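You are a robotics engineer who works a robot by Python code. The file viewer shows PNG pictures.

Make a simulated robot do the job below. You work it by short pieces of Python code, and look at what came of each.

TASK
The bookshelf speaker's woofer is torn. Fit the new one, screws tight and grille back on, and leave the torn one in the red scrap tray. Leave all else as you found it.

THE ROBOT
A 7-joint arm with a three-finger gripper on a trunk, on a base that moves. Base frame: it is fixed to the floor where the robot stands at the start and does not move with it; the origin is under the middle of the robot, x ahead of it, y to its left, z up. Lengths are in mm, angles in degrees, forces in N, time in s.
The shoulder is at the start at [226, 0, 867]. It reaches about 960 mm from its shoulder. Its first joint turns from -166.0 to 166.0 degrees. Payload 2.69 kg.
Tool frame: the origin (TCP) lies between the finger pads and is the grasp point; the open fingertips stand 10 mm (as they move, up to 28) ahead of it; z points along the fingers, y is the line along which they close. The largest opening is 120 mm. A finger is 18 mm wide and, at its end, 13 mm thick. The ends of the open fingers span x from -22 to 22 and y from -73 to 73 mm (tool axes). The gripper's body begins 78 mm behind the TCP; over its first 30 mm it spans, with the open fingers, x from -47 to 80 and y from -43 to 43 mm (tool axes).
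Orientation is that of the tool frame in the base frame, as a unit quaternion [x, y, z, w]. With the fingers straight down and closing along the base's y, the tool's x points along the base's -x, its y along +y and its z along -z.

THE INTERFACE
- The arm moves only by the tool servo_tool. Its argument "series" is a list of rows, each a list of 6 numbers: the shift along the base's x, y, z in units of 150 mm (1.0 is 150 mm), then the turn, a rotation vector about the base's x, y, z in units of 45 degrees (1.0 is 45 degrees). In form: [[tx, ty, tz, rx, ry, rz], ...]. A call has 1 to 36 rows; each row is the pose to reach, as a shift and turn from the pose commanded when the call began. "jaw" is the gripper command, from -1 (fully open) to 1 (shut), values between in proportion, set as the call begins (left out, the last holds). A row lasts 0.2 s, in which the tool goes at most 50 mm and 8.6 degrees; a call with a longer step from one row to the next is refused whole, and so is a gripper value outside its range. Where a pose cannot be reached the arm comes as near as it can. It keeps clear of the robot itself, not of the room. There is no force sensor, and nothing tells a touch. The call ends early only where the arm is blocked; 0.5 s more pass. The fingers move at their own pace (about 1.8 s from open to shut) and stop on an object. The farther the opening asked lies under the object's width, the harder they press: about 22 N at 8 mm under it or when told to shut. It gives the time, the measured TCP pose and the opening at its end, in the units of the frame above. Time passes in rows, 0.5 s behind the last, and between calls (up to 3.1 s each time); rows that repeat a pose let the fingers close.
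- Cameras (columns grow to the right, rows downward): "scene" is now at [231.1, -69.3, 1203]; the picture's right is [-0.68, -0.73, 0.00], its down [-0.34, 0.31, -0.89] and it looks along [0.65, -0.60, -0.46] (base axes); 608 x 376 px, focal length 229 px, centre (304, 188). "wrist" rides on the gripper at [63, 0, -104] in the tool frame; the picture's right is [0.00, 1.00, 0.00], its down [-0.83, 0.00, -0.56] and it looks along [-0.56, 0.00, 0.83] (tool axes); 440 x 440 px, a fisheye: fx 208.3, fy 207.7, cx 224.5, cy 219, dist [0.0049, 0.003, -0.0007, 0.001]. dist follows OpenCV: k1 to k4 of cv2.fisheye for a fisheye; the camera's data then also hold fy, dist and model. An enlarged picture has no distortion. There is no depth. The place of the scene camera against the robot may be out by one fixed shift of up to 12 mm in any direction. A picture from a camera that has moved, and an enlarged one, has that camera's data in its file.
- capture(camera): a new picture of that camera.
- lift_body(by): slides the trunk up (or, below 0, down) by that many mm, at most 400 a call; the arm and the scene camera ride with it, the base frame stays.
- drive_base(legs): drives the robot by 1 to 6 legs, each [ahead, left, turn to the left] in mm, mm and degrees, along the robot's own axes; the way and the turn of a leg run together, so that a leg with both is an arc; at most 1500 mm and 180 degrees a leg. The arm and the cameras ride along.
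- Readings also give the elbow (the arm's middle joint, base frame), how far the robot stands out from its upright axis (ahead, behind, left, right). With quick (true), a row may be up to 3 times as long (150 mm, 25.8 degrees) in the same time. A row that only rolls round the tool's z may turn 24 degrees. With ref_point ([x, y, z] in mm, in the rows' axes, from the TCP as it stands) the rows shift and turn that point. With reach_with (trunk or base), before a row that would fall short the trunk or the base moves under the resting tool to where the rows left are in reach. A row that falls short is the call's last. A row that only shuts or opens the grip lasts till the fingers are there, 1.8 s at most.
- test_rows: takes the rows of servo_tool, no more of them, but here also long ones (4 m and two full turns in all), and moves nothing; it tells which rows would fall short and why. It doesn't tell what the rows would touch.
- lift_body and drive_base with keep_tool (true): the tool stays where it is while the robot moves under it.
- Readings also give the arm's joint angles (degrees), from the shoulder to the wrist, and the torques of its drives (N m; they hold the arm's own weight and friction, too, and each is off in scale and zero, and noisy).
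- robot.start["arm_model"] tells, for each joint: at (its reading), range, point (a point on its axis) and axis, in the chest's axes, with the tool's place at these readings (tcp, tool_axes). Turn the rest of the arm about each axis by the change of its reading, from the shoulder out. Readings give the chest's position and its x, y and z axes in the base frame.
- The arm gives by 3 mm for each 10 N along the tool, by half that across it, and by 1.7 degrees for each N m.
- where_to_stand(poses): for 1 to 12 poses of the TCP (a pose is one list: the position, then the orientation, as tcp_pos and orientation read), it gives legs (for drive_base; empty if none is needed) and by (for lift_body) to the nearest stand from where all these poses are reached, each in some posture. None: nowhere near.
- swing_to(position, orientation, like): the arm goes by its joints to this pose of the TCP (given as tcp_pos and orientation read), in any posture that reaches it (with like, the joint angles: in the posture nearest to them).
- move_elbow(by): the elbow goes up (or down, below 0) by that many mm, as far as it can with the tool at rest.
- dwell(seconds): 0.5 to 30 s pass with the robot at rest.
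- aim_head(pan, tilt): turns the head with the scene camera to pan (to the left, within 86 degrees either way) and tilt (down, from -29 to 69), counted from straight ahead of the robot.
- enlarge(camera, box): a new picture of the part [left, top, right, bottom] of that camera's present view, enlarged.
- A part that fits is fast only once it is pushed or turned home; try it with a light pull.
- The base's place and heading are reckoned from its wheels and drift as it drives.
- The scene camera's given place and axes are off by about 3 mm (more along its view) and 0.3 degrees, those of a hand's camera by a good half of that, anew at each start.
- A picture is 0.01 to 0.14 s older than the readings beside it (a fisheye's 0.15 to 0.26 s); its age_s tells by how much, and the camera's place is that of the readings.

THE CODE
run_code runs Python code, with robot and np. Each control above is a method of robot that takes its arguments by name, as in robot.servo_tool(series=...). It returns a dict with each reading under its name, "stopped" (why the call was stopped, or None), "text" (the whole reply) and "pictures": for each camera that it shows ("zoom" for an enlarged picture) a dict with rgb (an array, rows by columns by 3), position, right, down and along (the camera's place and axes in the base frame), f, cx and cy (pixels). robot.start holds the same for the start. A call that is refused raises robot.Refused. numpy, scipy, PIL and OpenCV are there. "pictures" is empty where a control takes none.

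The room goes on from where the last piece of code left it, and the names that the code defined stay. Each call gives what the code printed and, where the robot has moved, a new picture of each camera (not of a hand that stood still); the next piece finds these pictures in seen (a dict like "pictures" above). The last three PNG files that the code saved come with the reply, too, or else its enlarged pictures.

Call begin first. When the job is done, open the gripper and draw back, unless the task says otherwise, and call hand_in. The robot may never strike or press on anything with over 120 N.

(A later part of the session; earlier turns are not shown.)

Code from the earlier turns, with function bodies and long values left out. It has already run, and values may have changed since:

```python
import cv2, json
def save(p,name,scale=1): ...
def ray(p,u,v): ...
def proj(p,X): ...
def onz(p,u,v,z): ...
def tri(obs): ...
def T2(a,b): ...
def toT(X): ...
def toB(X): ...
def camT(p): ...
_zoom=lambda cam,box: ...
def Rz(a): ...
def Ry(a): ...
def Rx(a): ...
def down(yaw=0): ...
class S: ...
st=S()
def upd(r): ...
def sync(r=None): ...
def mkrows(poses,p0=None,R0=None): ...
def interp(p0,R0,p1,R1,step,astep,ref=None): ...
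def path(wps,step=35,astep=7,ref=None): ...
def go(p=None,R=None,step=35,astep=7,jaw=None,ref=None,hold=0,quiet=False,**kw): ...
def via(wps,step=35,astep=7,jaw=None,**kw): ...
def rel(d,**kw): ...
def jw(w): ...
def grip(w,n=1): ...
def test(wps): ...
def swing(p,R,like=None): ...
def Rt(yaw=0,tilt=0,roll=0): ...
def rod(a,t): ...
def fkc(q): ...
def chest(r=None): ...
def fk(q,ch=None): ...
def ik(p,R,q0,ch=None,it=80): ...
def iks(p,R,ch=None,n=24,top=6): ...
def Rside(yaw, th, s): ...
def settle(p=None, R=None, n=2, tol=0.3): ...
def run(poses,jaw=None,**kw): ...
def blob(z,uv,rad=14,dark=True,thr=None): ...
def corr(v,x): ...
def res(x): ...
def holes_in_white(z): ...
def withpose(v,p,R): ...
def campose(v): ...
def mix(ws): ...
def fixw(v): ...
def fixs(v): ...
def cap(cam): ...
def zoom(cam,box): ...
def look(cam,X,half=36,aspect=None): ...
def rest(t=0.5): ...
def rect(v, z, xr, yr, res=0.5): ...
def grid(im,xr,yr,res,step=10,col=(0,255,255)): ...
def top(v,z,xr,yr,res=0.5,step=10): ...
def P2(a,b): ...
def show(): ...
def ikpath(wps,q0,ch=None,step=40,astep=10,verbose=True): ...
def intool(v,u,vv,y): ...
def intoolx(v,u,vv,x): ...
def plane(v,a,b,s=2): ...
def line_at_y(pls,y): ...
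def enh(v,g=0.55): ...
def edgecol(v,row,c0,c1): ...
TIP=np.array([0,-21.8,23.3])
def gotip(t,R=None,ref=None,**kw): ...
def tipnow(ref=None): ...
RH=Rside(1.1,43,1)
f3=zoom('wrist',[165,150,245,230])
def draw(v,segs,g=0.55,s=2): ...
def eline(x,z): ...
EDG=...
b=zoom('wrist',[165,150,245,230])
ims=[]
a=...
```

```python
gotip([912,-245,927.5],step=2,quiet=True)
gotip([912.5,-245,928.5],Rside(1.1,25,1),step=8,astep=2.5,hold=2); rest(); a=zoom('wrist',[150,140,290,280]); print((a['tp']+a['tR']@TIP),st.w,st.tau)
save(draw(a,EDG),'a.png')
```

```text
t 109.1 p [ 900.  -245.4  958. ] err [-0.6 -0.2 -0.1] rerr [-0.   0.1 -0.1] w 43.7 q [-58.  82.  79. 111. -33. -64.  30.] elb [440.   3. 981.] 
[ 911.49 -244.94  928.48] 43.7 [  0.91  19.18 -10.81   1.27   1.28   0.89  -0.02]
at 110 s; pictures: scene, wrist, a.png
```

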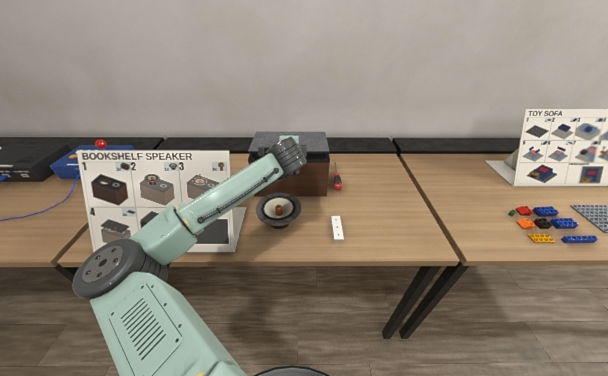

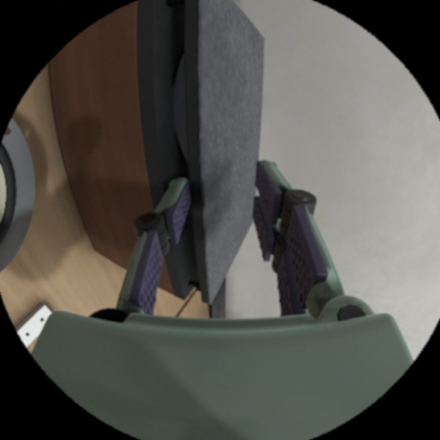

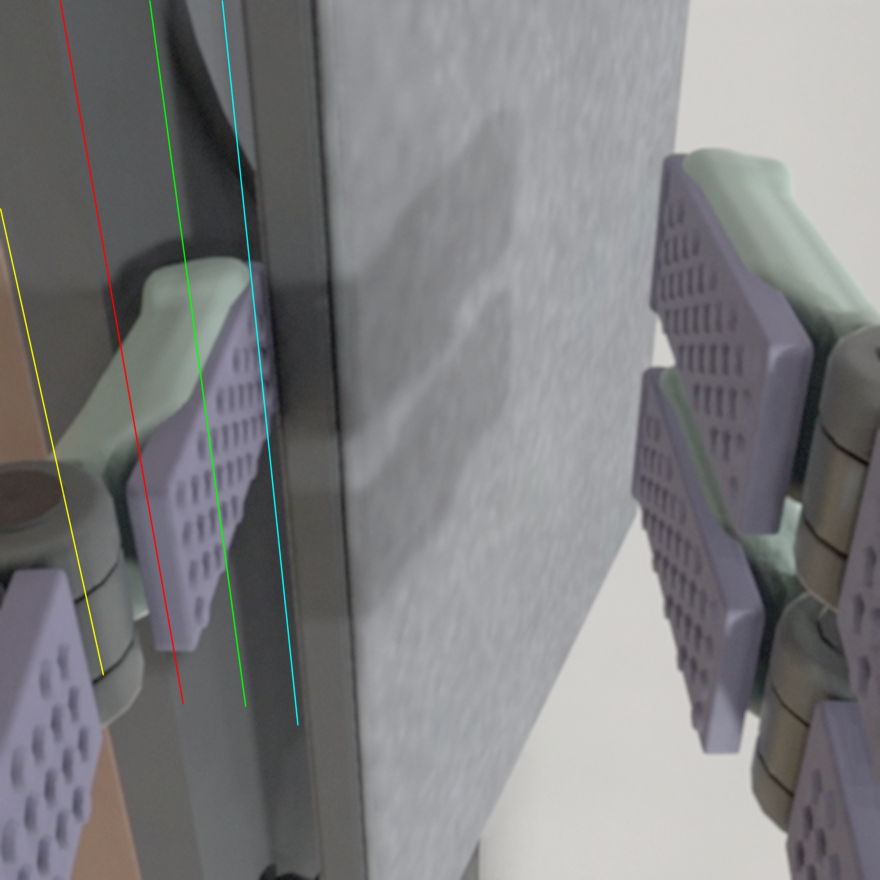

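```python
gotip([915,-245,929],Rside(1.1,5,1),step=8,astep=2.5,hold=1); 
gotip([928,-245,928],step=3,hold=2); rest(); a=zoom('wrist',[150,140,290,280]); print((a['tp']+a['tR']@TIP),st.w,st.tau)
b=zoom('wrist',[150,0,290,140])
save(np.hstack([draw(a,EDG),draw(b,EDG)]),'a.png')
```

```text
t 111.5 p [ 895.7 -245.1  950.6] err [ 2.   0.3 -2.1] rerr [-0.1  0.2 -0.1] w 43.7 q [-62.  68.  84. 116.  -0. -54.  22.] elb [410.  -2. 891.] 
t 113.0 p [ 907.6 -244.7  952.6] err [0.9 0.7 0.9] rerr [-0.1  0.2 -0.1] w 43.7 q [-61.  69.  84. 114.  -0. -53.  22.] elb [416.  -6. 901.] 
[ 927.76 -244.46  928.78] 43.7 [  0.22  17.04 -10.26   3.78   1.46   0.63   0.01]
at 114 s; pictures: scene, wrist, a.png
```

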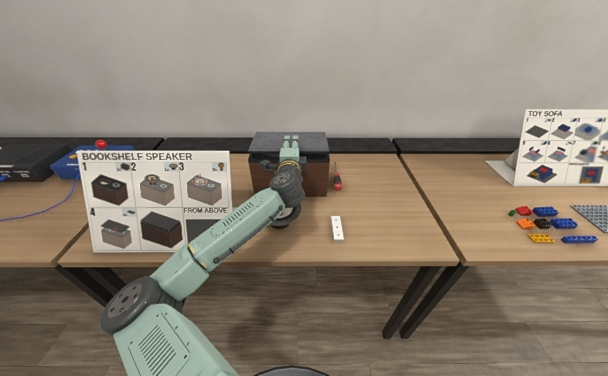

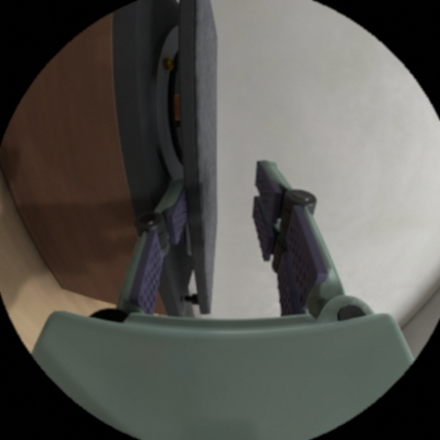

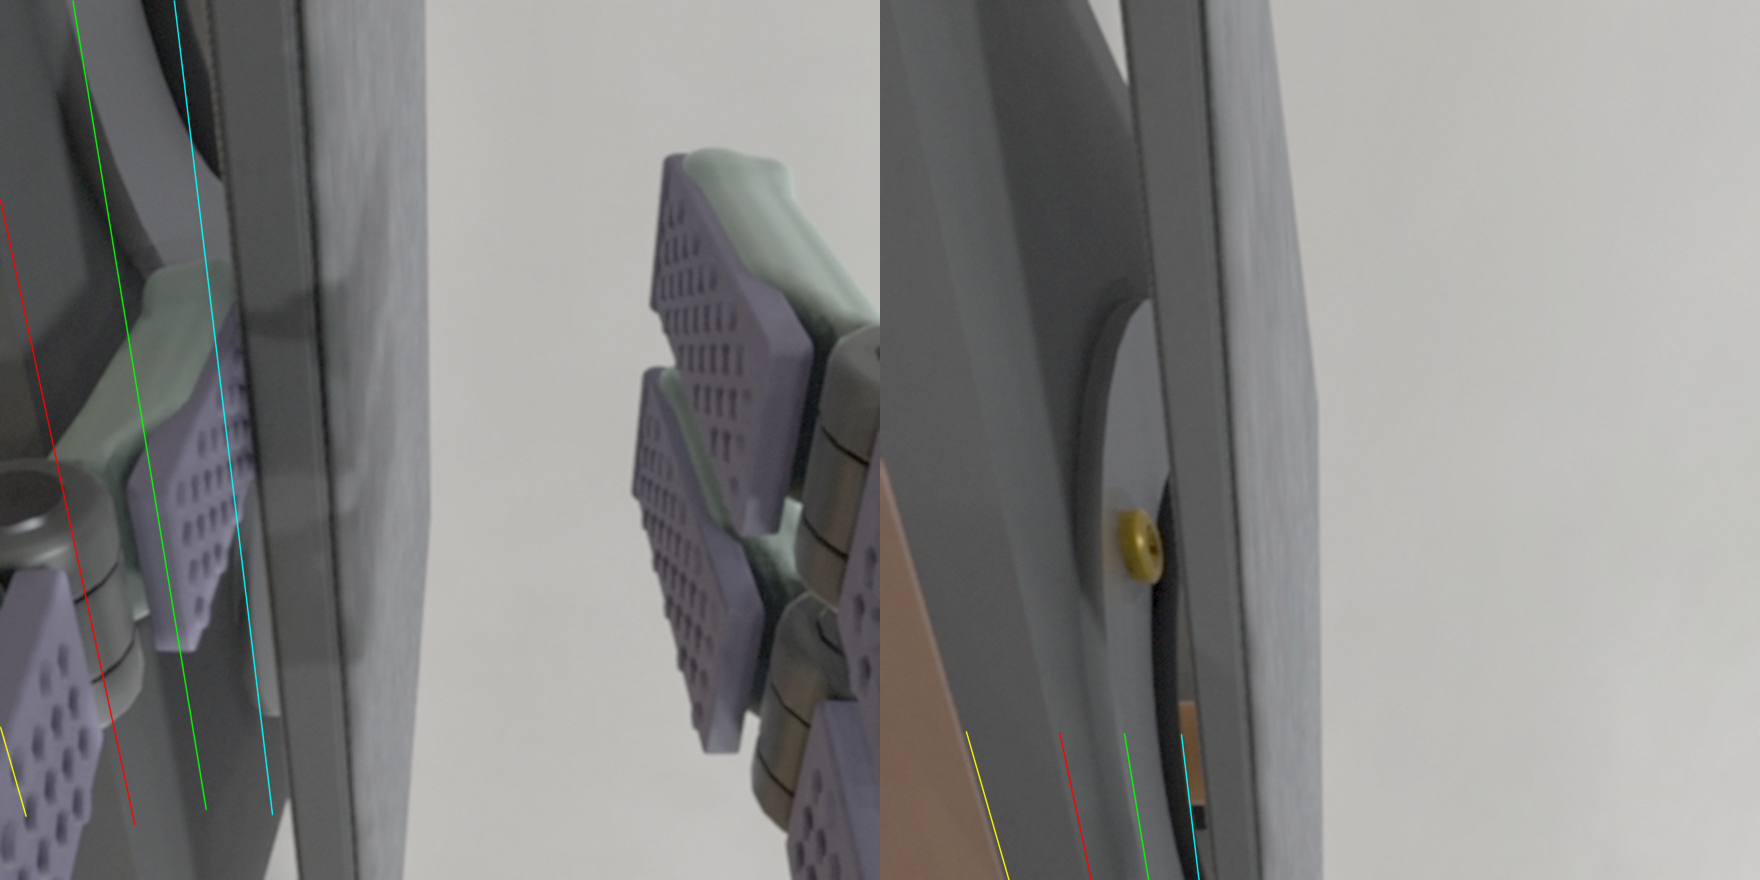

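```python
w=43.7
gotip([931,-245,928.5],step=3,quiet=True)
for wn in (38,32,26,20,14):
    go(st.cp-st.cR[:,1]*(w-wn)/2,jaw=jw(wn),quiet=True); w=wn; print(st.w,end=' ')
go(st.cp-st.cR[:,1]*(w-9)/2,jaw=1,hold=4); rest(); show()
a=zoom('wrist',[150,140,290,280]); b=zoom('wrist',[170,250,250,330])
save(np.hstack([draw(a,EDG),draw(b,EDG)]),'a.png')
```

```text
37.7 32.0 26.2 20.0 14.5 t 118.7 p [ 910.2 -247.3  935.3] err [ 2.  -1.8  0.3] rerr [-0.1 -0.2  0. ] w 11.2 q [-61.  66.  85. 113.   3. -52.  21.] elb [412. -14. 884.] 
t 119.2 p [ 910.2 -247.3  935.3] err [ 2.  -1.8  0.3] rerr [-0.1 -0.2  0. ] w 11.2 q [-61.  66.  85. 113.   3. -52.  21.] elb [412. -14. 884.]
at 119 s; pictures: scene, wrist, a.png
```

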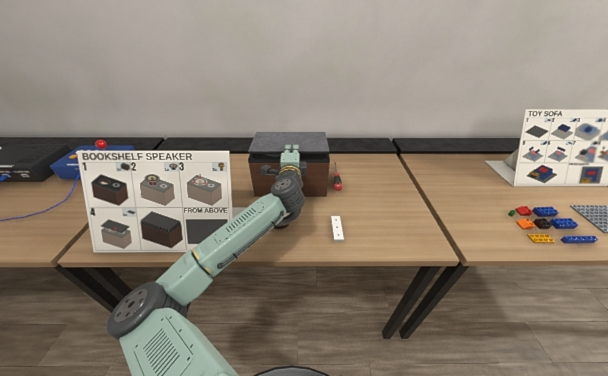

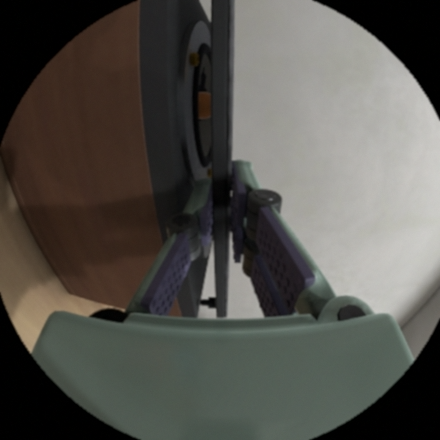

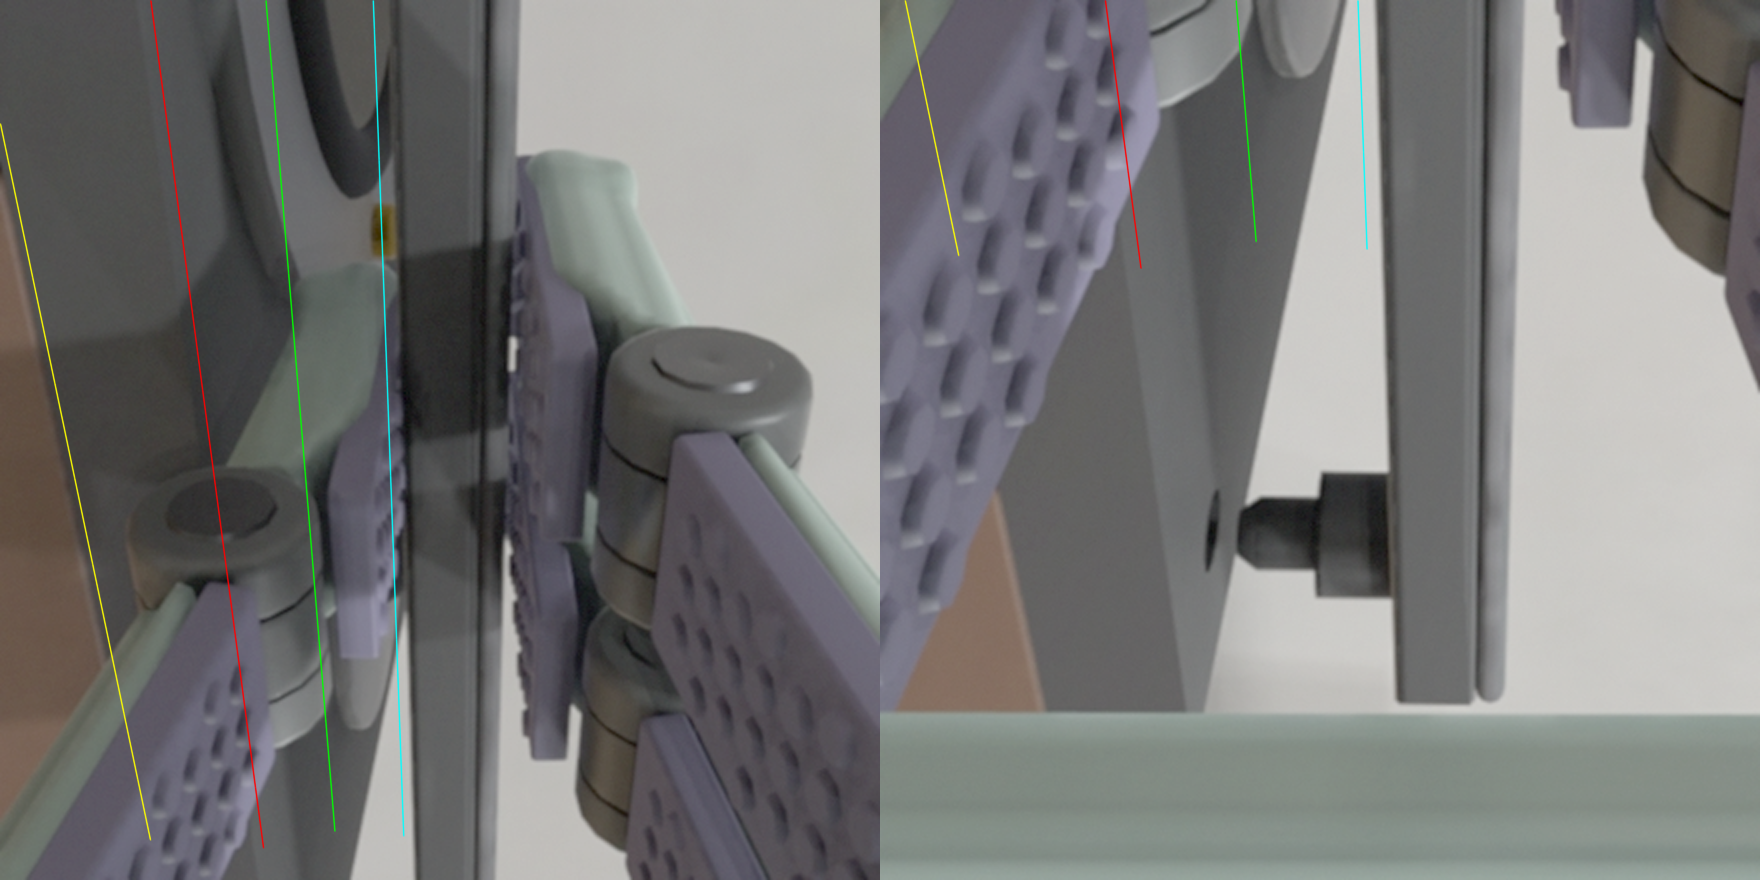

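```python
GR0=(st.cp.copy(),st.cR.copy())
go(st.cp+[0,0,2],Rside(1.1,-0.5,1),step=2,astep=1,hold=2); rest()
gA=cap('wrist'); a=zoom('wrist',[160,20,300,160]); b=zoom('wrist',[160,180,300,320])
save(np.hstack([draw(a,[]),draw(b,[])]),'a.png')
```

```text
t 120.9 p [ 908.2 -245.   936.8] err [ 0.   0.5 -0.2] rerr [-0.2 -0.1 -0. ] w 10.9 q [-62.  62.  85. 112.  12. -48.  19.] elb [406. -20. 864.]
at 121 s; pictures: scene, wrist, a.png
```

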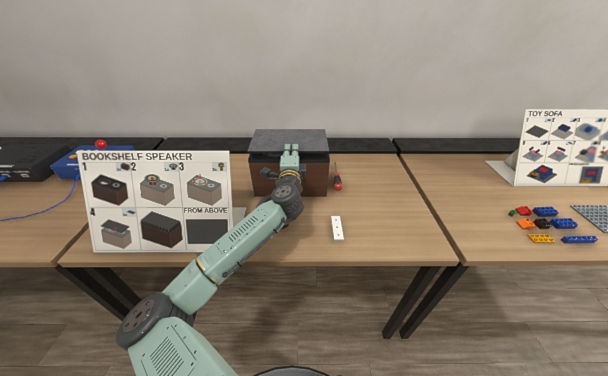

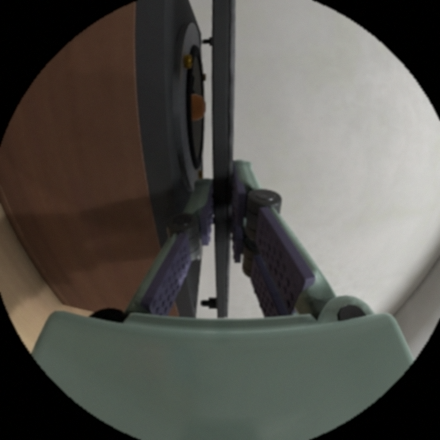

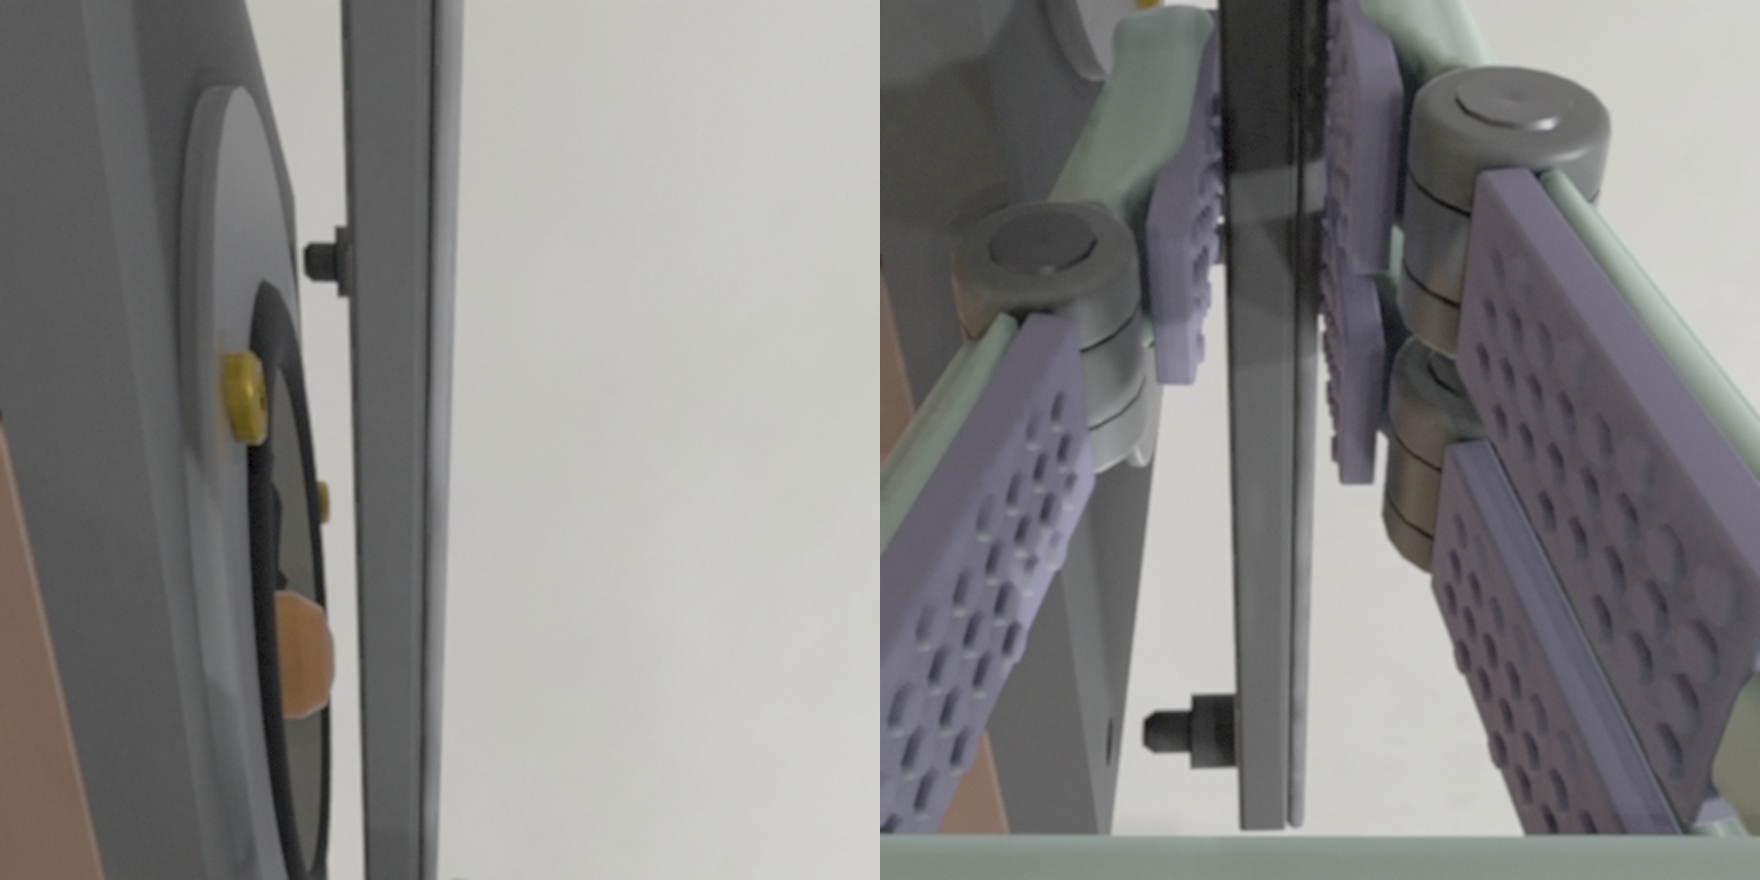

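```python
gA1,gA2=a,b; GR1=(st.cp.copy(),st.cR.copy(),st.p.copy())
RG=Rside(0.8,-0.5,1)
test([([905,-245,980],RG),([800,-590,980],RG),([640,-590,860],RG),([625,-590,765],RG)])
rel([0,0,40],step=12)
via([([820,-560,980],RG),([680,-590,900],RG)],step=25)
rest(); show()
s=cap('scene'); za=zoom('scene',[230,115,350,190]); save(za,'a.png',2)
```

```text
every row is in reach
t 122.7 p [ 908.  -245.3  976.8] err [-0.2  0.2 -0.2] rerr [-0.  0.  0.] w 10.9 q [-61.  67.  82. 114.   6. -51.  20.] elb [419.  -7. 890.] 
t 127.4 p [ 678.7 -590.4  899.5] err [-1.3 -0.4 -0.5] rerr [-0.3 -0.2 -0.2] w 10.9 q [ -14.   53.   93.  124.   39. -106.   18.] elb [ 509. -249.  805.] 
t 127.9 p [ 679.  -590.5  899.7] err [-1.  -0.5 -0.3] rerr [-0.3 -0.2 -0.2] w 10.9 q [ -14.   53.   93.  124.   39. -106.   18.] elb [ 509. -249.  805.]
at 128 s; pictures: scene, wrist, a.png
```

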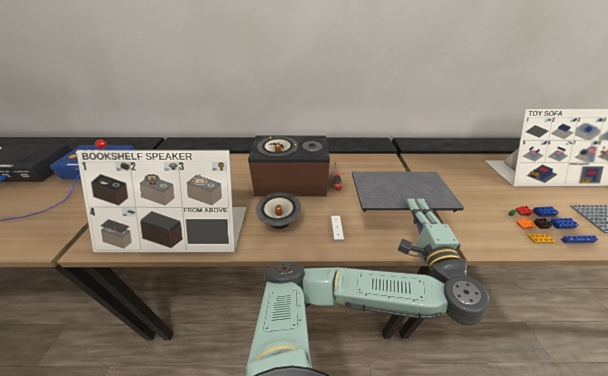

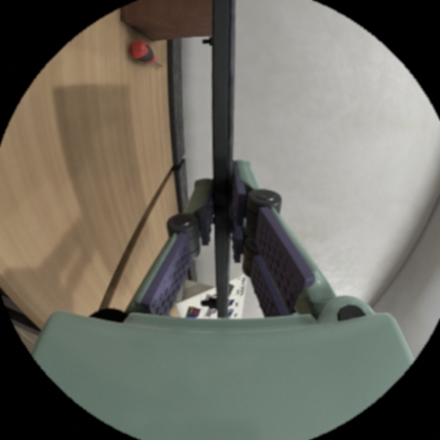

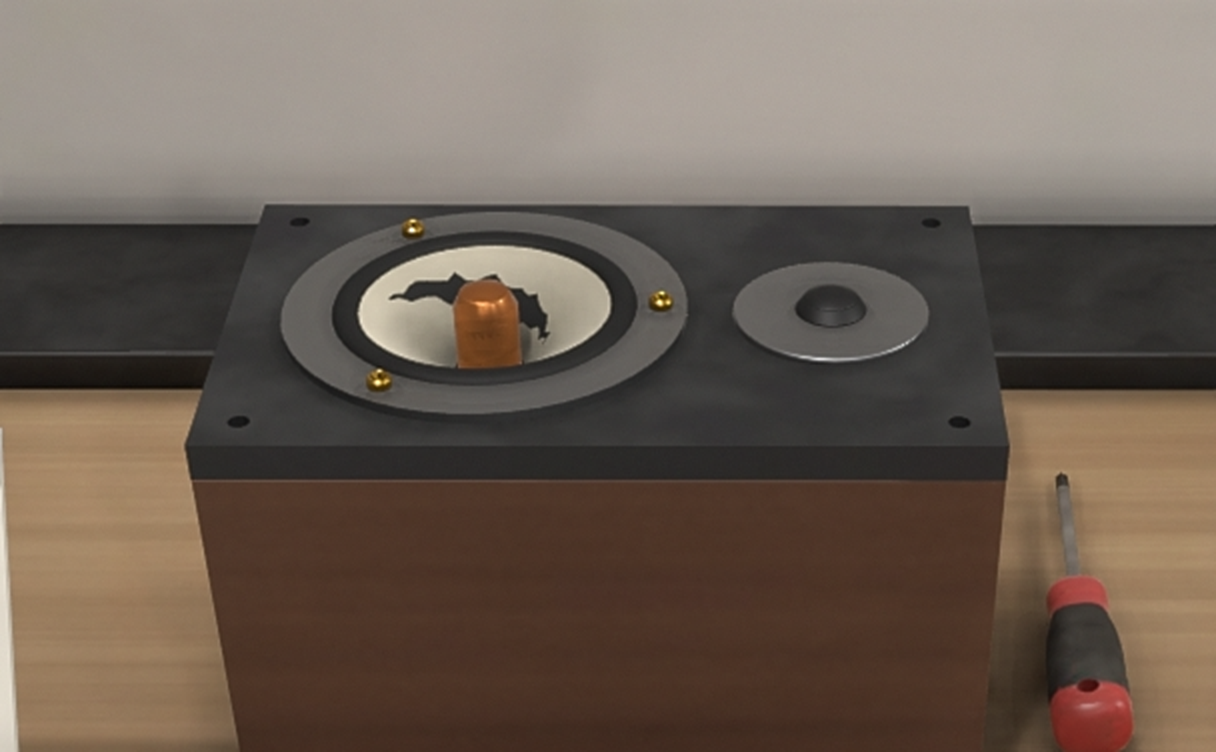

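```python
go([615,-590,850],step=25,hold=2); rest(); e1=cap('wrist')
go([615,-590,795],step=15,hold=2); rest(); e2=cap('wrist')
save(np.hstack([top(e1,745,(570,850),(-800,-350),0.6,20),top(e2,745,(570,850),(-800,-350),0.6,20)]),'a.png')
```

```text
t 129.1 p [ 616.  -588.6  848.8] err [ 1.   1.4 -1.2] rerr [-0.3 -0.2 -0.2] w 10.5 q [ -18.   34.  100.  126.   58. -100.   24.] elb [ 423. -252.  726.] 
t 130.9 p [ 613.9 -589.   794.2] err [-1.1  1.  -0.8] rerr [-0.3 -0.2 -0.2] w 10.4 q [-25.  31. 108. 121.  62. -96.  18.] elb [ 394. -242.  709.]
at 131 s; pictures: scene, wrist, a.png
```

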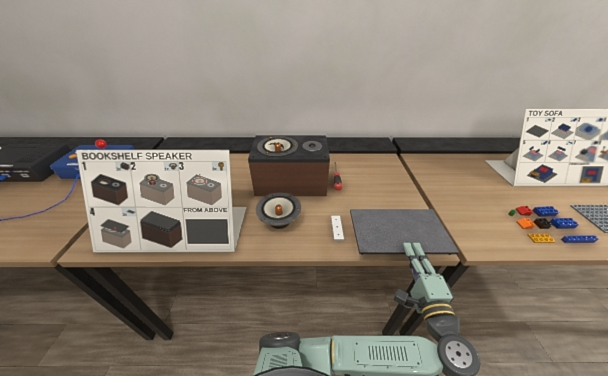

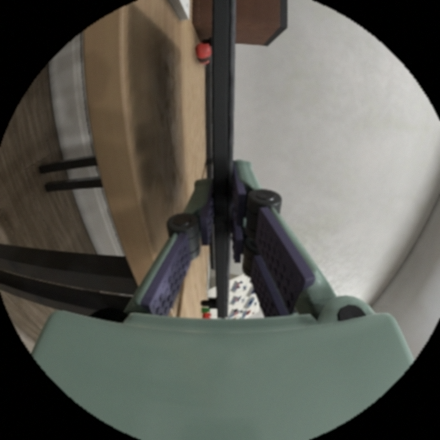

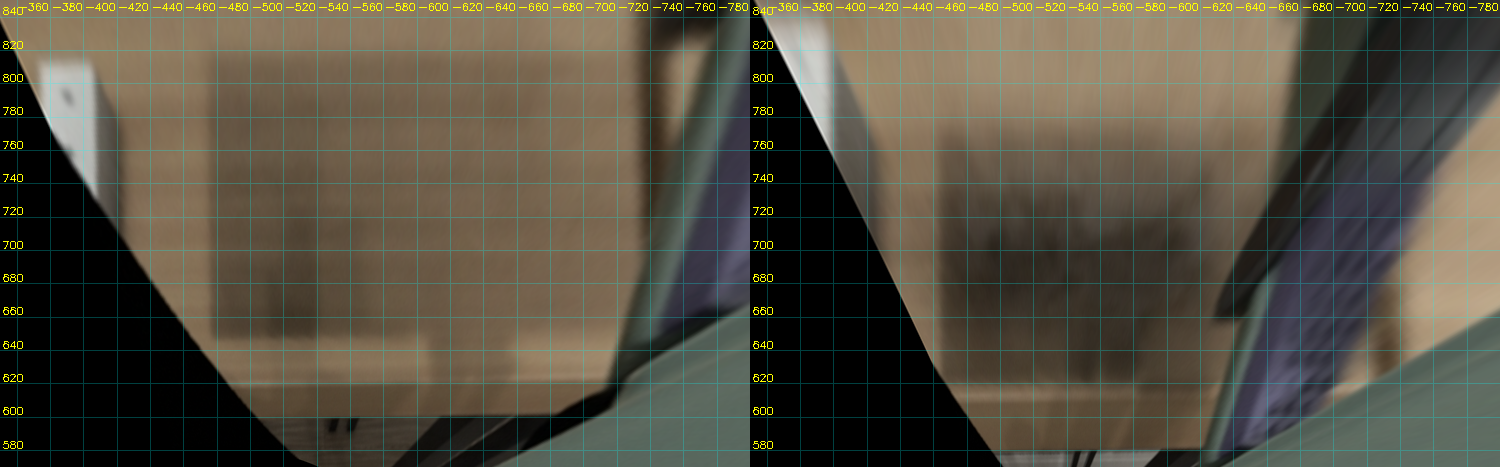

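```python
go([630,-590,785],step=10,hold=1); 
ims=[]
for z in (772,766):
    go([630,-590,z],step=4,hold=2); rest(); b=zoom('wrist',[150,230,250,330]); ims.append(draw(b,[(np.array([626,-500,741.]),np.array([628,-735,741.]),(255,0,0))]))
save(np.hstack(ims),'a.png')
```

```text
t 132.5 p [ 630.1 -590.1  786.4] err [ 0.1 -0.1  1.4] rerr [-0.3 -0.2 -0.2] w 10.4 q [-25.  31. 107. 119.  61. -94.  16.] elb [ 398. -239.  712.] 
t 133.7 p [ 631.2 -589.7  772.3] err [1.2 0.3 0.3] rerr [-0.2 -0.2 -0.1] w 10.4 q [-26.  31. 109. 117.  61. -93.  14.] elb [ 393. -236.  710.] 
t 135.1 p [ 631.3 -591.3  766.6] err [ 1.3 -1.3  0.6] rerr [-0.2 -0.2 -0.3] w 10.4 q [-26.  31. 109. 117.  62. -93.  13.] elb [ 394. -233.  707.]
at 136 s; pictures: scene, wrist, a.png
```

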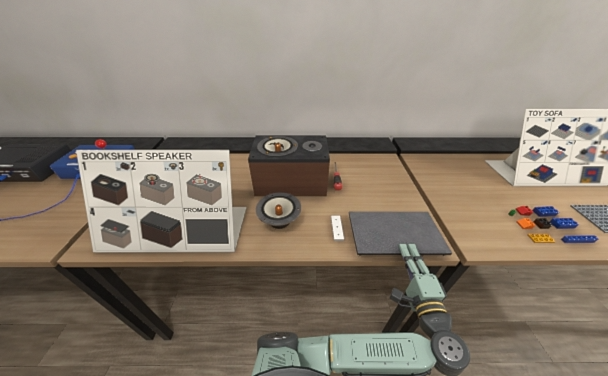

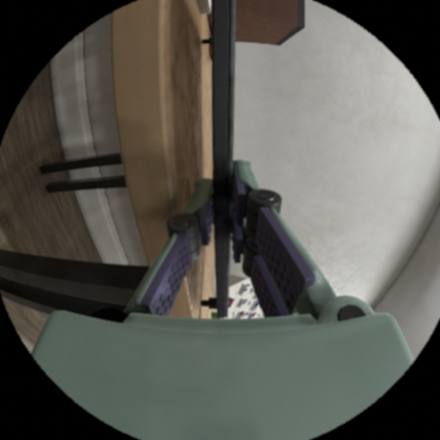

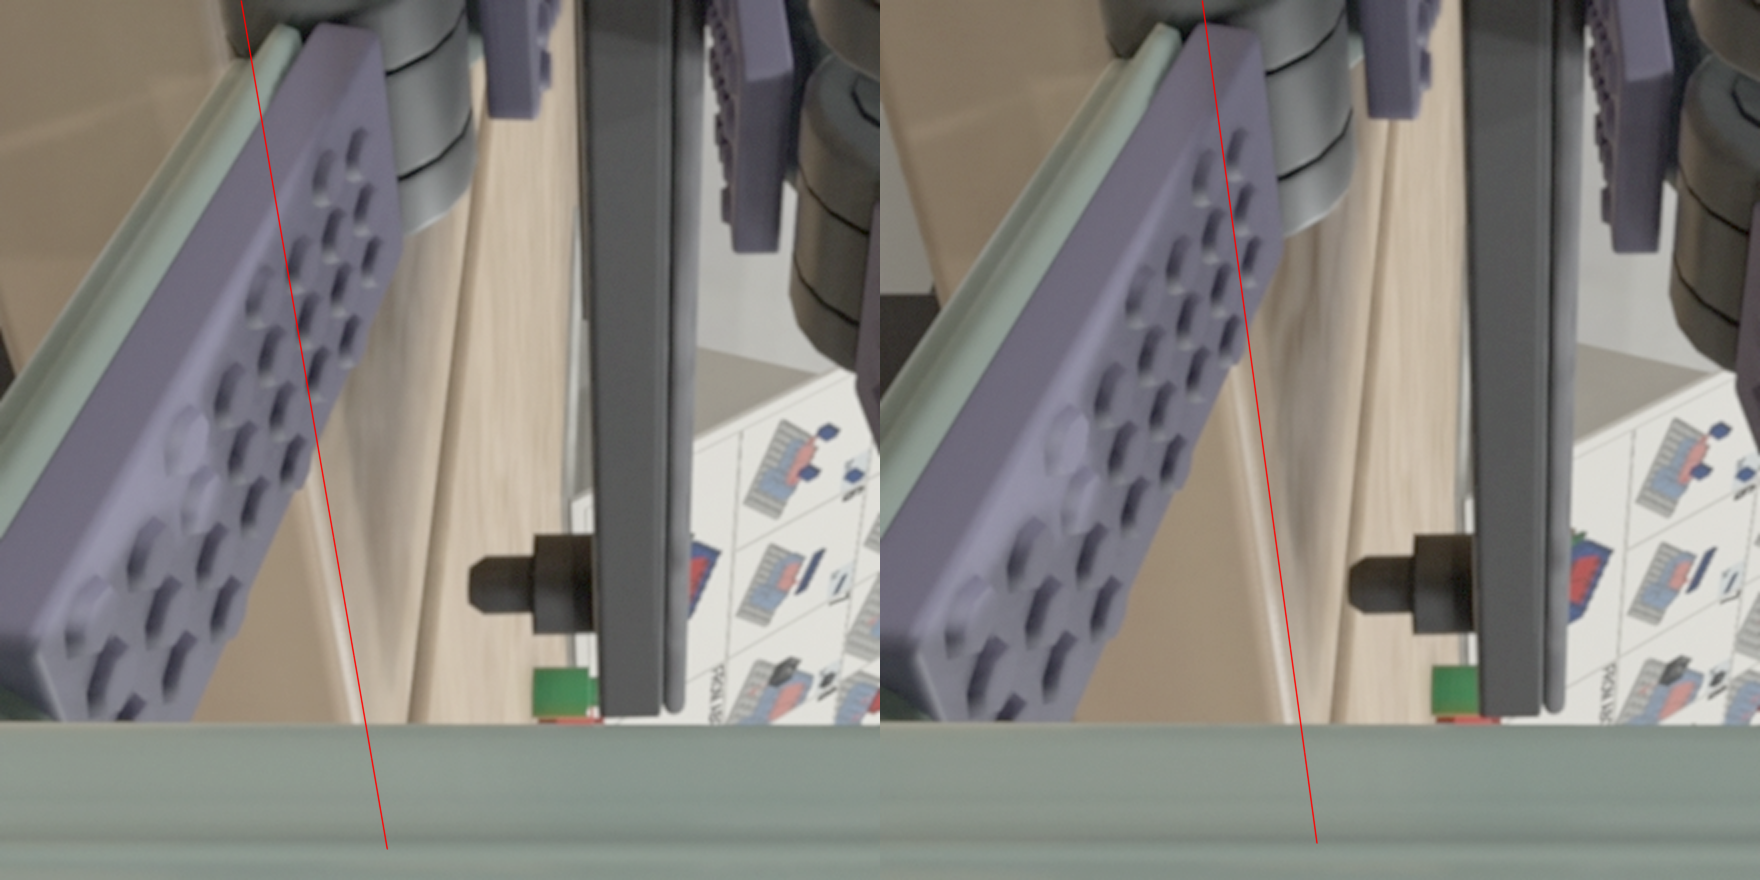

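```python
ims=[]
for z in (763,760.5):
    go([630,-590,z],step=2,hold=2); rest(); print(st.tau); b=zoom('wrist',[150,230,250,330]); c=zoom('wrist',[170,10,250,90]); ims.append(np.vstack([enh(b)[120:],enh(c)[50:300]]))
save(np.hstack(ims),'a.png',1.6)
```

```text
t 136.5 p [ 631.7 -590.2  762.4] err [ 1.7 -0.2 -0.6] rerr [ 0.1 -0.4 -0.3] w 10.4 q [-26.  31. 110. 116.  62. -93.  13.] elb [ 395. -237.  710.] 
[ 0.72  6.24 -4.61  7.86  1.4   0.31  0.  ]
t 137.9 p [ 630.7 -589.7  762. ] err [0.7 0.3 1.5] rerr [-0.1 -0.3 -0.3] w 10.5 q [-27.  31. 110. 116.  62. -93.  13.] elb [ 396. -235.  708.] 
[ 0.68  6.05 -3.83  7.17  0.77  0.17 -0.03]
at 138 s; pictures: scene, wrist, a.png
```

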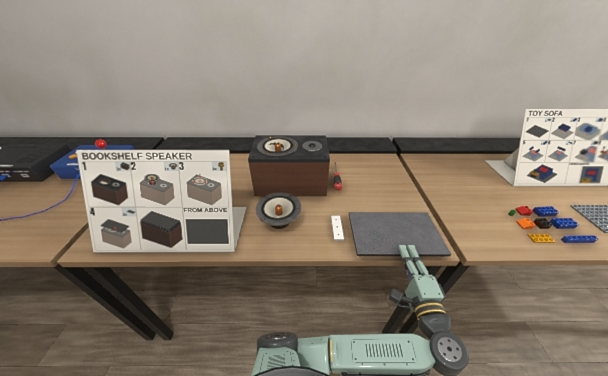

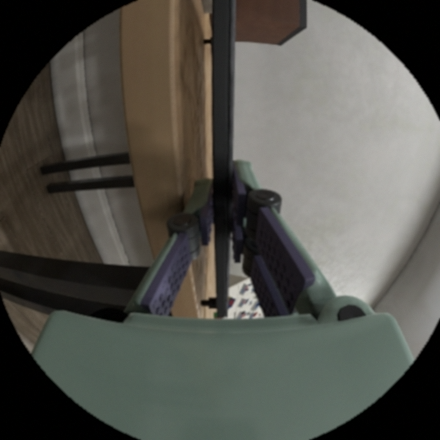

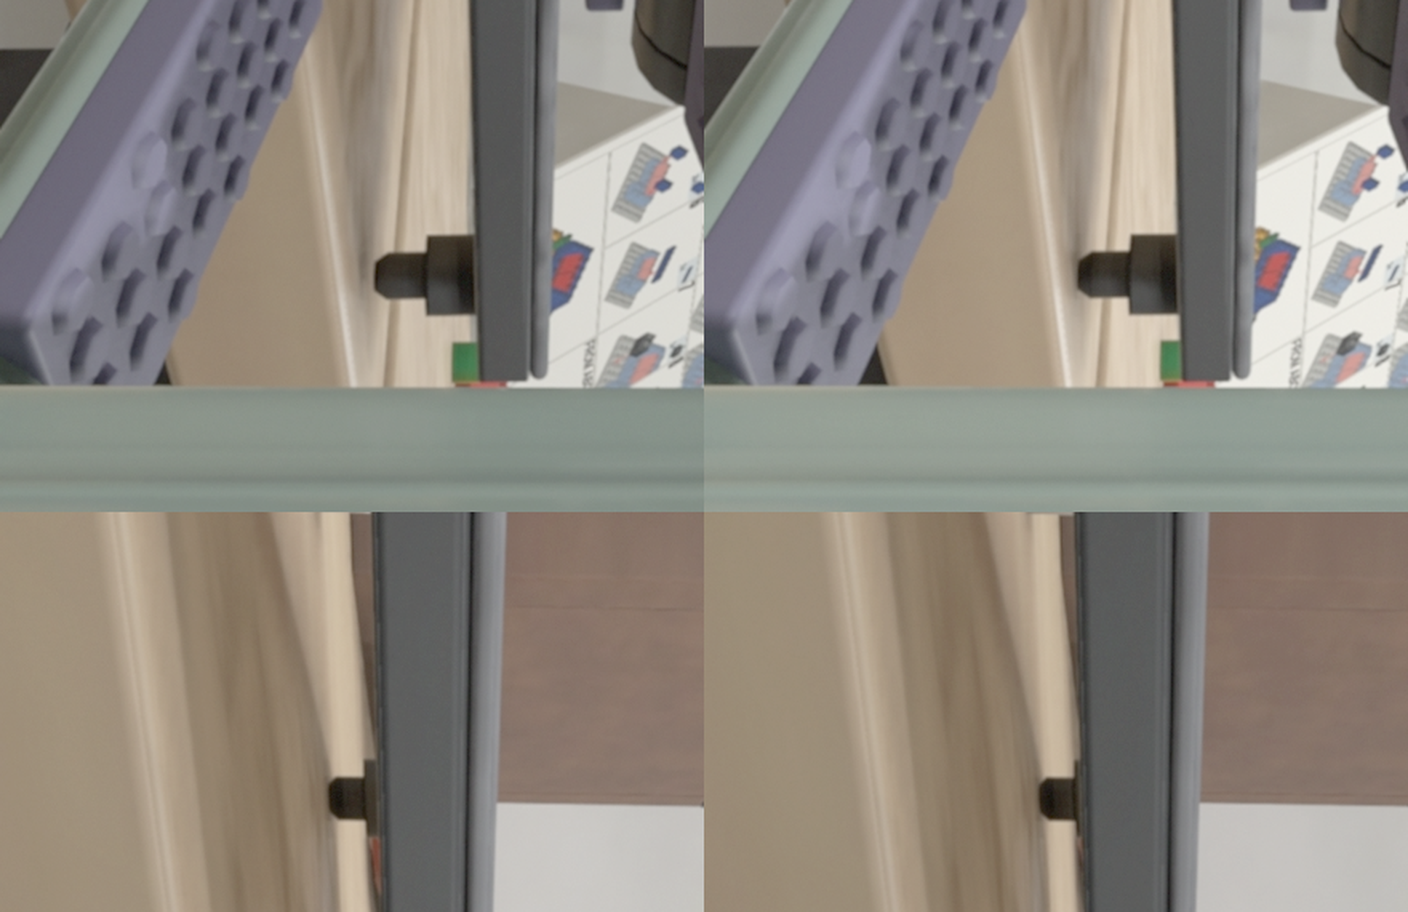

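```python
go([630,-590,762.3],step=2,quiet=True)
grip(16,4); rest(); GP=(st.cp.copy(),st.cR.copy()); gP=[zoom('wrist',[150,230,250,330]),zoom('wrist',[170,10,250,90]),cap('wrist')]
rel([-12,0,0],step=3); rel([-50,0,0],step=10,hold=2); rest(); gQ=cap('wrist')
za=zoom('scene',[335,195,475,275]); save(za,'a.png',2); save(zoom('wrist',[120,0,330,320]),'b.png',2)
```

```text
t 140.1 p [ 629.7 -589.4  765. ] err [-0.3  0.6  2.7] rerr [-0.1  0.  -0.1] w 15.1 q [-26.  31. 109. 116.  62. -93.  13.] elb [ 396. -235.  710.] 
t 141.8 p [ 618.9 -589.3  761.4] err [ 0.9  0.7 -0.9] rerr [-0.   0.1 -0.1] w 16.4 q [-27.  30. 111. 117.  62. -94.  13.] elb [ 393. -236.  706.] 
t 143.3 p [ 569.3 -590.   761.7] err [ 1.3 -0.  -0.6] rerr [-0.   0.1 -0.1] w 16.4 q [ -27.   29.  117.  120.   67. -100.   15.] elb [ 379. -235.  702.]
at 144 s; pictures: scene, wrist, a.png, b.png
```

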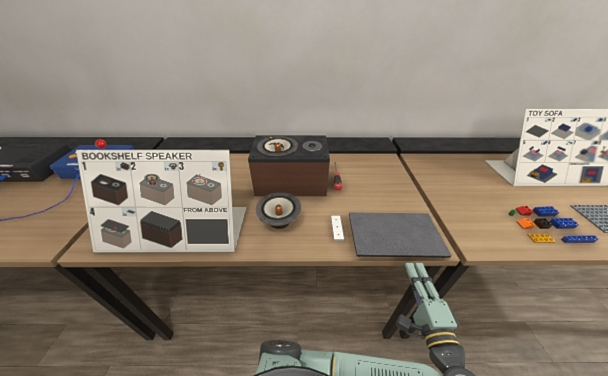

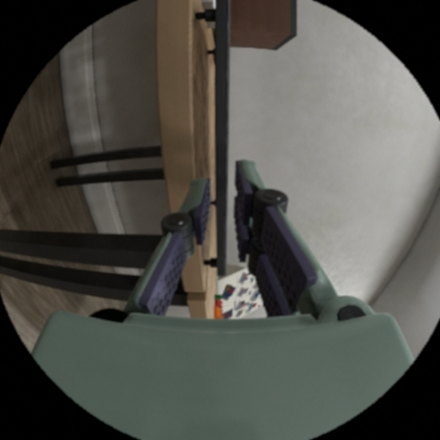

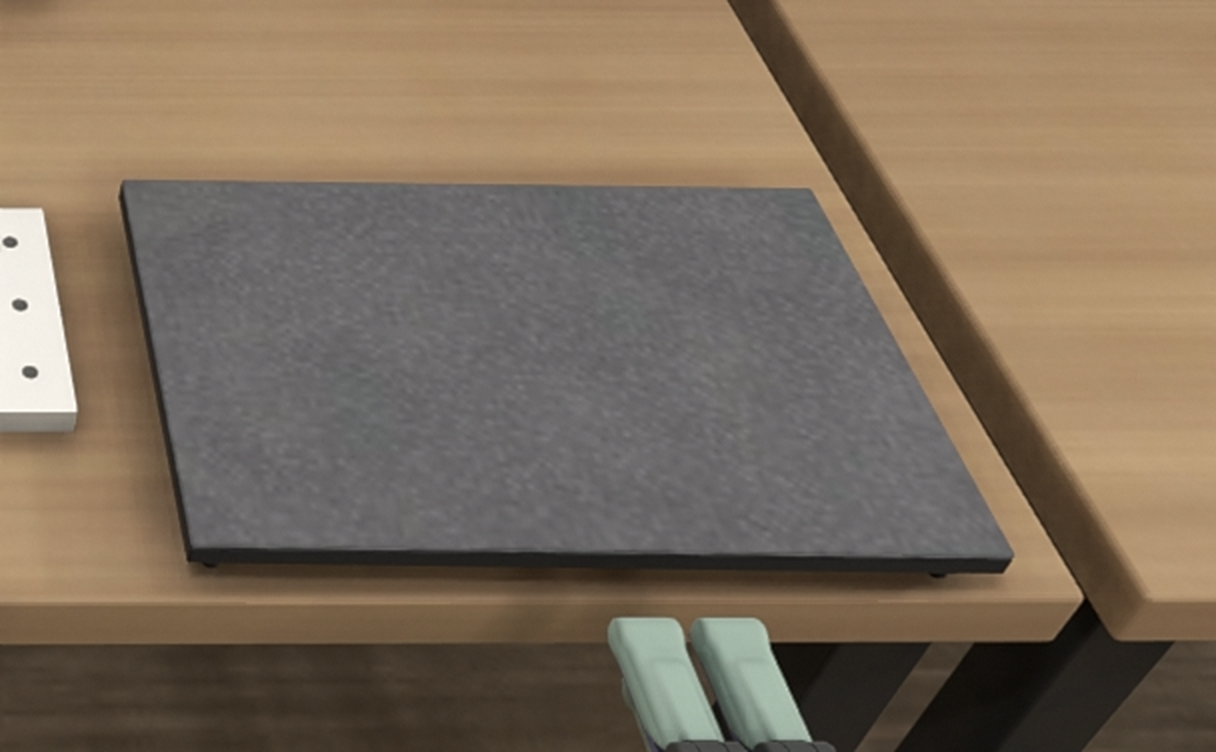

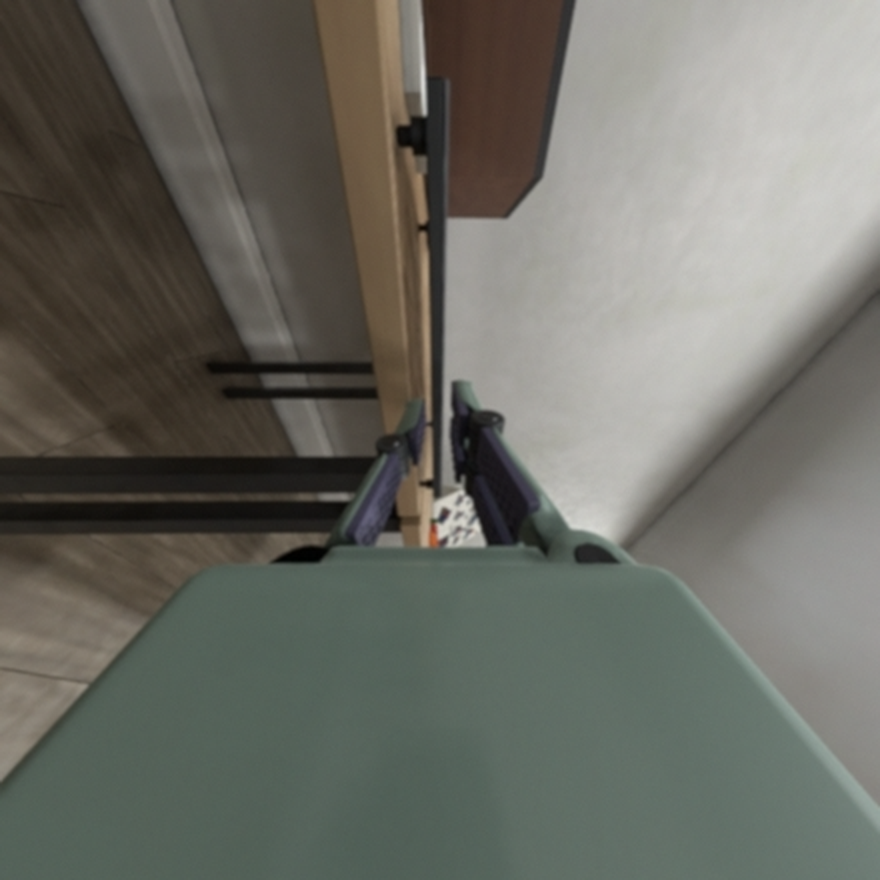

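```python
def Rax(yaw,th): # tool z heading yaw pitched down th, camera on top
    z=Rz(yaw)@np.array([np.cos(np.radians(th)),0,-np.sin(np.radians(th))]); x=Rz(yaw)@np.array([np.sin(np.radians(th)),0,np.cos(np.radians(th))])
    return np.column_stack([x,np.cross(z,x),z])
c,C=chest(); print(c,st.q)
wps=[(st.cp,st.cR),([570,-590,900],st.cR),([700,-450,950],Rside(0,45,1)),([720,-430,950],Rside(0,90,1)),([720,-430,950],down(180))]
w_,qs=ikpath(wps,st.q)
ch=(c+[240,0,0],C)
print('near stand')
ikpath([([960,-430,950],down(180)),([985,-428,775],Rx(7)@down(180)),([960,-430,950],down(180)),([650,-335,900],down(180)),([640,-335,772],down(180))],qs[-1],ch)
for P in ([930,-160,1085],[1055,-160,1085],[1055,-160,1130],[990,-255,1130],[930,-160,1130],[711,-402,925],[775,-402,960]):
    q,e,m,el=ik(P,down(90),qs[-2],ch); print(P,q.round(0),round(e,3),round(m),el.round(0))
print('far stand'); ikpath([([600,-335,950],down(180)),([560,-335,900],Rax(0,45)),([540,-335,800],Rax(0,0)),([600,-335,757],Rax(0,0))],qs[-1],(c+[-50,0,0],C))
```

```text
[ 125.65 -285.47 1023.3 ] [ -26.8   29.   117.2  120.1   66.7 -100.3   14.6]
   [ 568.  -590.   762.3] [-36.  21. 121. 120.  72. -93.  18.] e0.000 m22 [ 336. -240.  682.]
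   [ 570. -590.  900.] [-33. -12.  99. 133.  81. -65.  50.] e0.000 m14 [ 177. -359.  673.]
   [ 700. -450.  950.] [-103.  -58.  128.  131.   57. -100.  117.] e0.000 m6 [ 328. -586.  852.]
   [ 720. -430.  950.] [-125.  -66.  126.   96.   82. -115.  126.] e0.468 m-1 [ 443. -544.  896.]
   [ 720. -430.  950.] [-135.  -66.  141.   99.   59. -115.  172.] e0.819 m-1 [ 482. -509.  902.]
near stand
   [ 960. -430.  950.] [-135.  -66.  141.   99.   58. -115.  172.] e0.822 m0 [ 723. -508.  902.]
   [ 985. -428.  775.] [-140.  -47.  147.   94.   37. -115.  172.] e0.476 m-1 [ 696. -448.  797.]
   [ 960. -430.  950.] [-135.  -66.  141.   99.   58. -115.  172.] e0.823 m-1 [ 724. -507.  902.]
   [ 650. -335.  900.] [-74. -66. 123. 147. 107. -97. 172.] e1.043 m-1 [ 407. -617.  894.]
   [ 640. -335.  772.] [ -81.  -20.   94.  147.   34. -115.  172.] e0.890 m-1 [ 481. -412.  685.]
[930, -160, 1085] [-164.  -66.  147.   61.  -39. -115.  172.] 2.188 0 [ 799. -357.  904.]
[1055, -160, 1085] [-164.  -66.  147.   50.   -2. -115.  172.] 2.204 0 [ 799. -357.  904.]
[1055, -160, 1130] [-164.  -66.  147.   51.   -2. -115.  172.] 2.269 0 [ 799. -357.  904.]
[990, -255, 1130] [-164.  -66.  147.   56.  -18. -115.  172.] 2.119 0 [ 799. -357.  904.]
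[930, -160, 1130] [-164.  -66.  147.   61.  -37. -115.  172.] 2.226 0 [ 799. -357.  904.]
[711, -402, 925] [-155.  -66.  138.    2. -164. -115.   32.] 3.246 0 [ 784. -404.  901.]
[775, -402, 960] [-164.  -66.  147.   75. -118. -115.  155.] 2.176 0 [ 799. -357.  904.]
far stand
   [ 600. -335.  950.] [-129.  -66.  130.  121.   80. -115.  172.] e1.209 m0 [ 412. -528.  898.]
   [ 560. -335.  900.] [-142.  -23.  147.  147.   20. -115.  172.] e0.486 m-1 [ 323. -373.  705.]
   [ 540. -335.  800.] [-81.  64. 147. 147.  62. -82.  89.] e0.050 m-1 [238.  19. 836.]
   [ 600. -335.  757.] [-78.  61. 141. 137.  58. -76.  84.] e0.000 m3 [259.   5. 823.]
at 144 s; pictures: none, as the robot has not moved
```

```python
go([560,-590,800],step=20); go([600,-560,960],step=30)
q,e,m,el=ik([640,-450,1020],down(180),[-35,105,80,120,-110,-90,85]); print(q,e,m,el)
def jpath(q0,q1,n=8):
    for i in range(n+1):
        p,R,pts=fk(np.array(q0)+(np.array(q1)-q0)*i/n); print('   tcp',p.round(0),'z',R[:,2].round(1),'elb',pts[3].round(0),'wr',pts[5].round(0))
jpath(st.q,q)
```

```text
t 144.7 p [ 561.6 -589.8  798.1] err [ 1.6  0.2 -1.9] rerr [ 0.   0.3 -0.1] w 16.4 q [-28.  25. 115. 125.  69. -98.  22.] elb [ 361. -246.  693.] 
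t 146.5 p [ 600.2 -558.3  963.2] err [0.2 1.7 3.2] rerr [ 0.  -0.  -0.2] w 16.4 q [  -4.   29.   76.  139.   58. -100.   49.] elb [ 410. -306.  713.] 
[ -33.93  110.6    70.99  102.89 -114.92 -102.64  105.21] 6.685267557881581e-06 12.360327547314611 [ 517.82 -122.65 1162.15]
   tcp [ 599. -559.  964.] z [1. 0. 0.] elb [ 406. -303.  713.] wr [ 363. -561.  962.]
   tcp [ 644. -594.  946.] z [ 1.  -0.1 -0.1] elb [ 460. -283.  750.] wr [ 412. -565.  972.]
   tcp [ 684. -607.  925.] z [ 0.9 -0.2 -0.3] elb [ 503. -259.  796.] wr [ 462. -561.  990.]
   tcp [ 714. -598.  908.] z [ 0.9 -0.2 -0.5] elb [ 536. -230.  850.] wr [ 511. -551. 1016.]
   tcp [ 732. -571.  900.] z [ 0.8 -0.2 -0.6] elb [ 557. -201.  909.] wr [ 555. -534. 1050.]
   tcp [ 734. -534.  906.] z [ 0.6 -0.1 -0.8] elb [ 565. -174.  972.] wr [ 592. -514. 1092.]
   tcp [ 718. -496.  928.] z [ 0.4 -0.  -0.9] elb [ 560. -150. 1036.] wr [ 619. -491. 1142.]
   tcp [ 686. -466.  967.] z [ 0.2  0.  -1. ] elb [ 544. -132. 1100.] wr [ 636. -469. 1197.]
   tcp [ 640. -450. 1020.] z [ 0. -0. -1.] elb [ 518. -123. 1162.] wr [ 640. -450. 1255.]
at 146 s; pictures: scene, wrist
```

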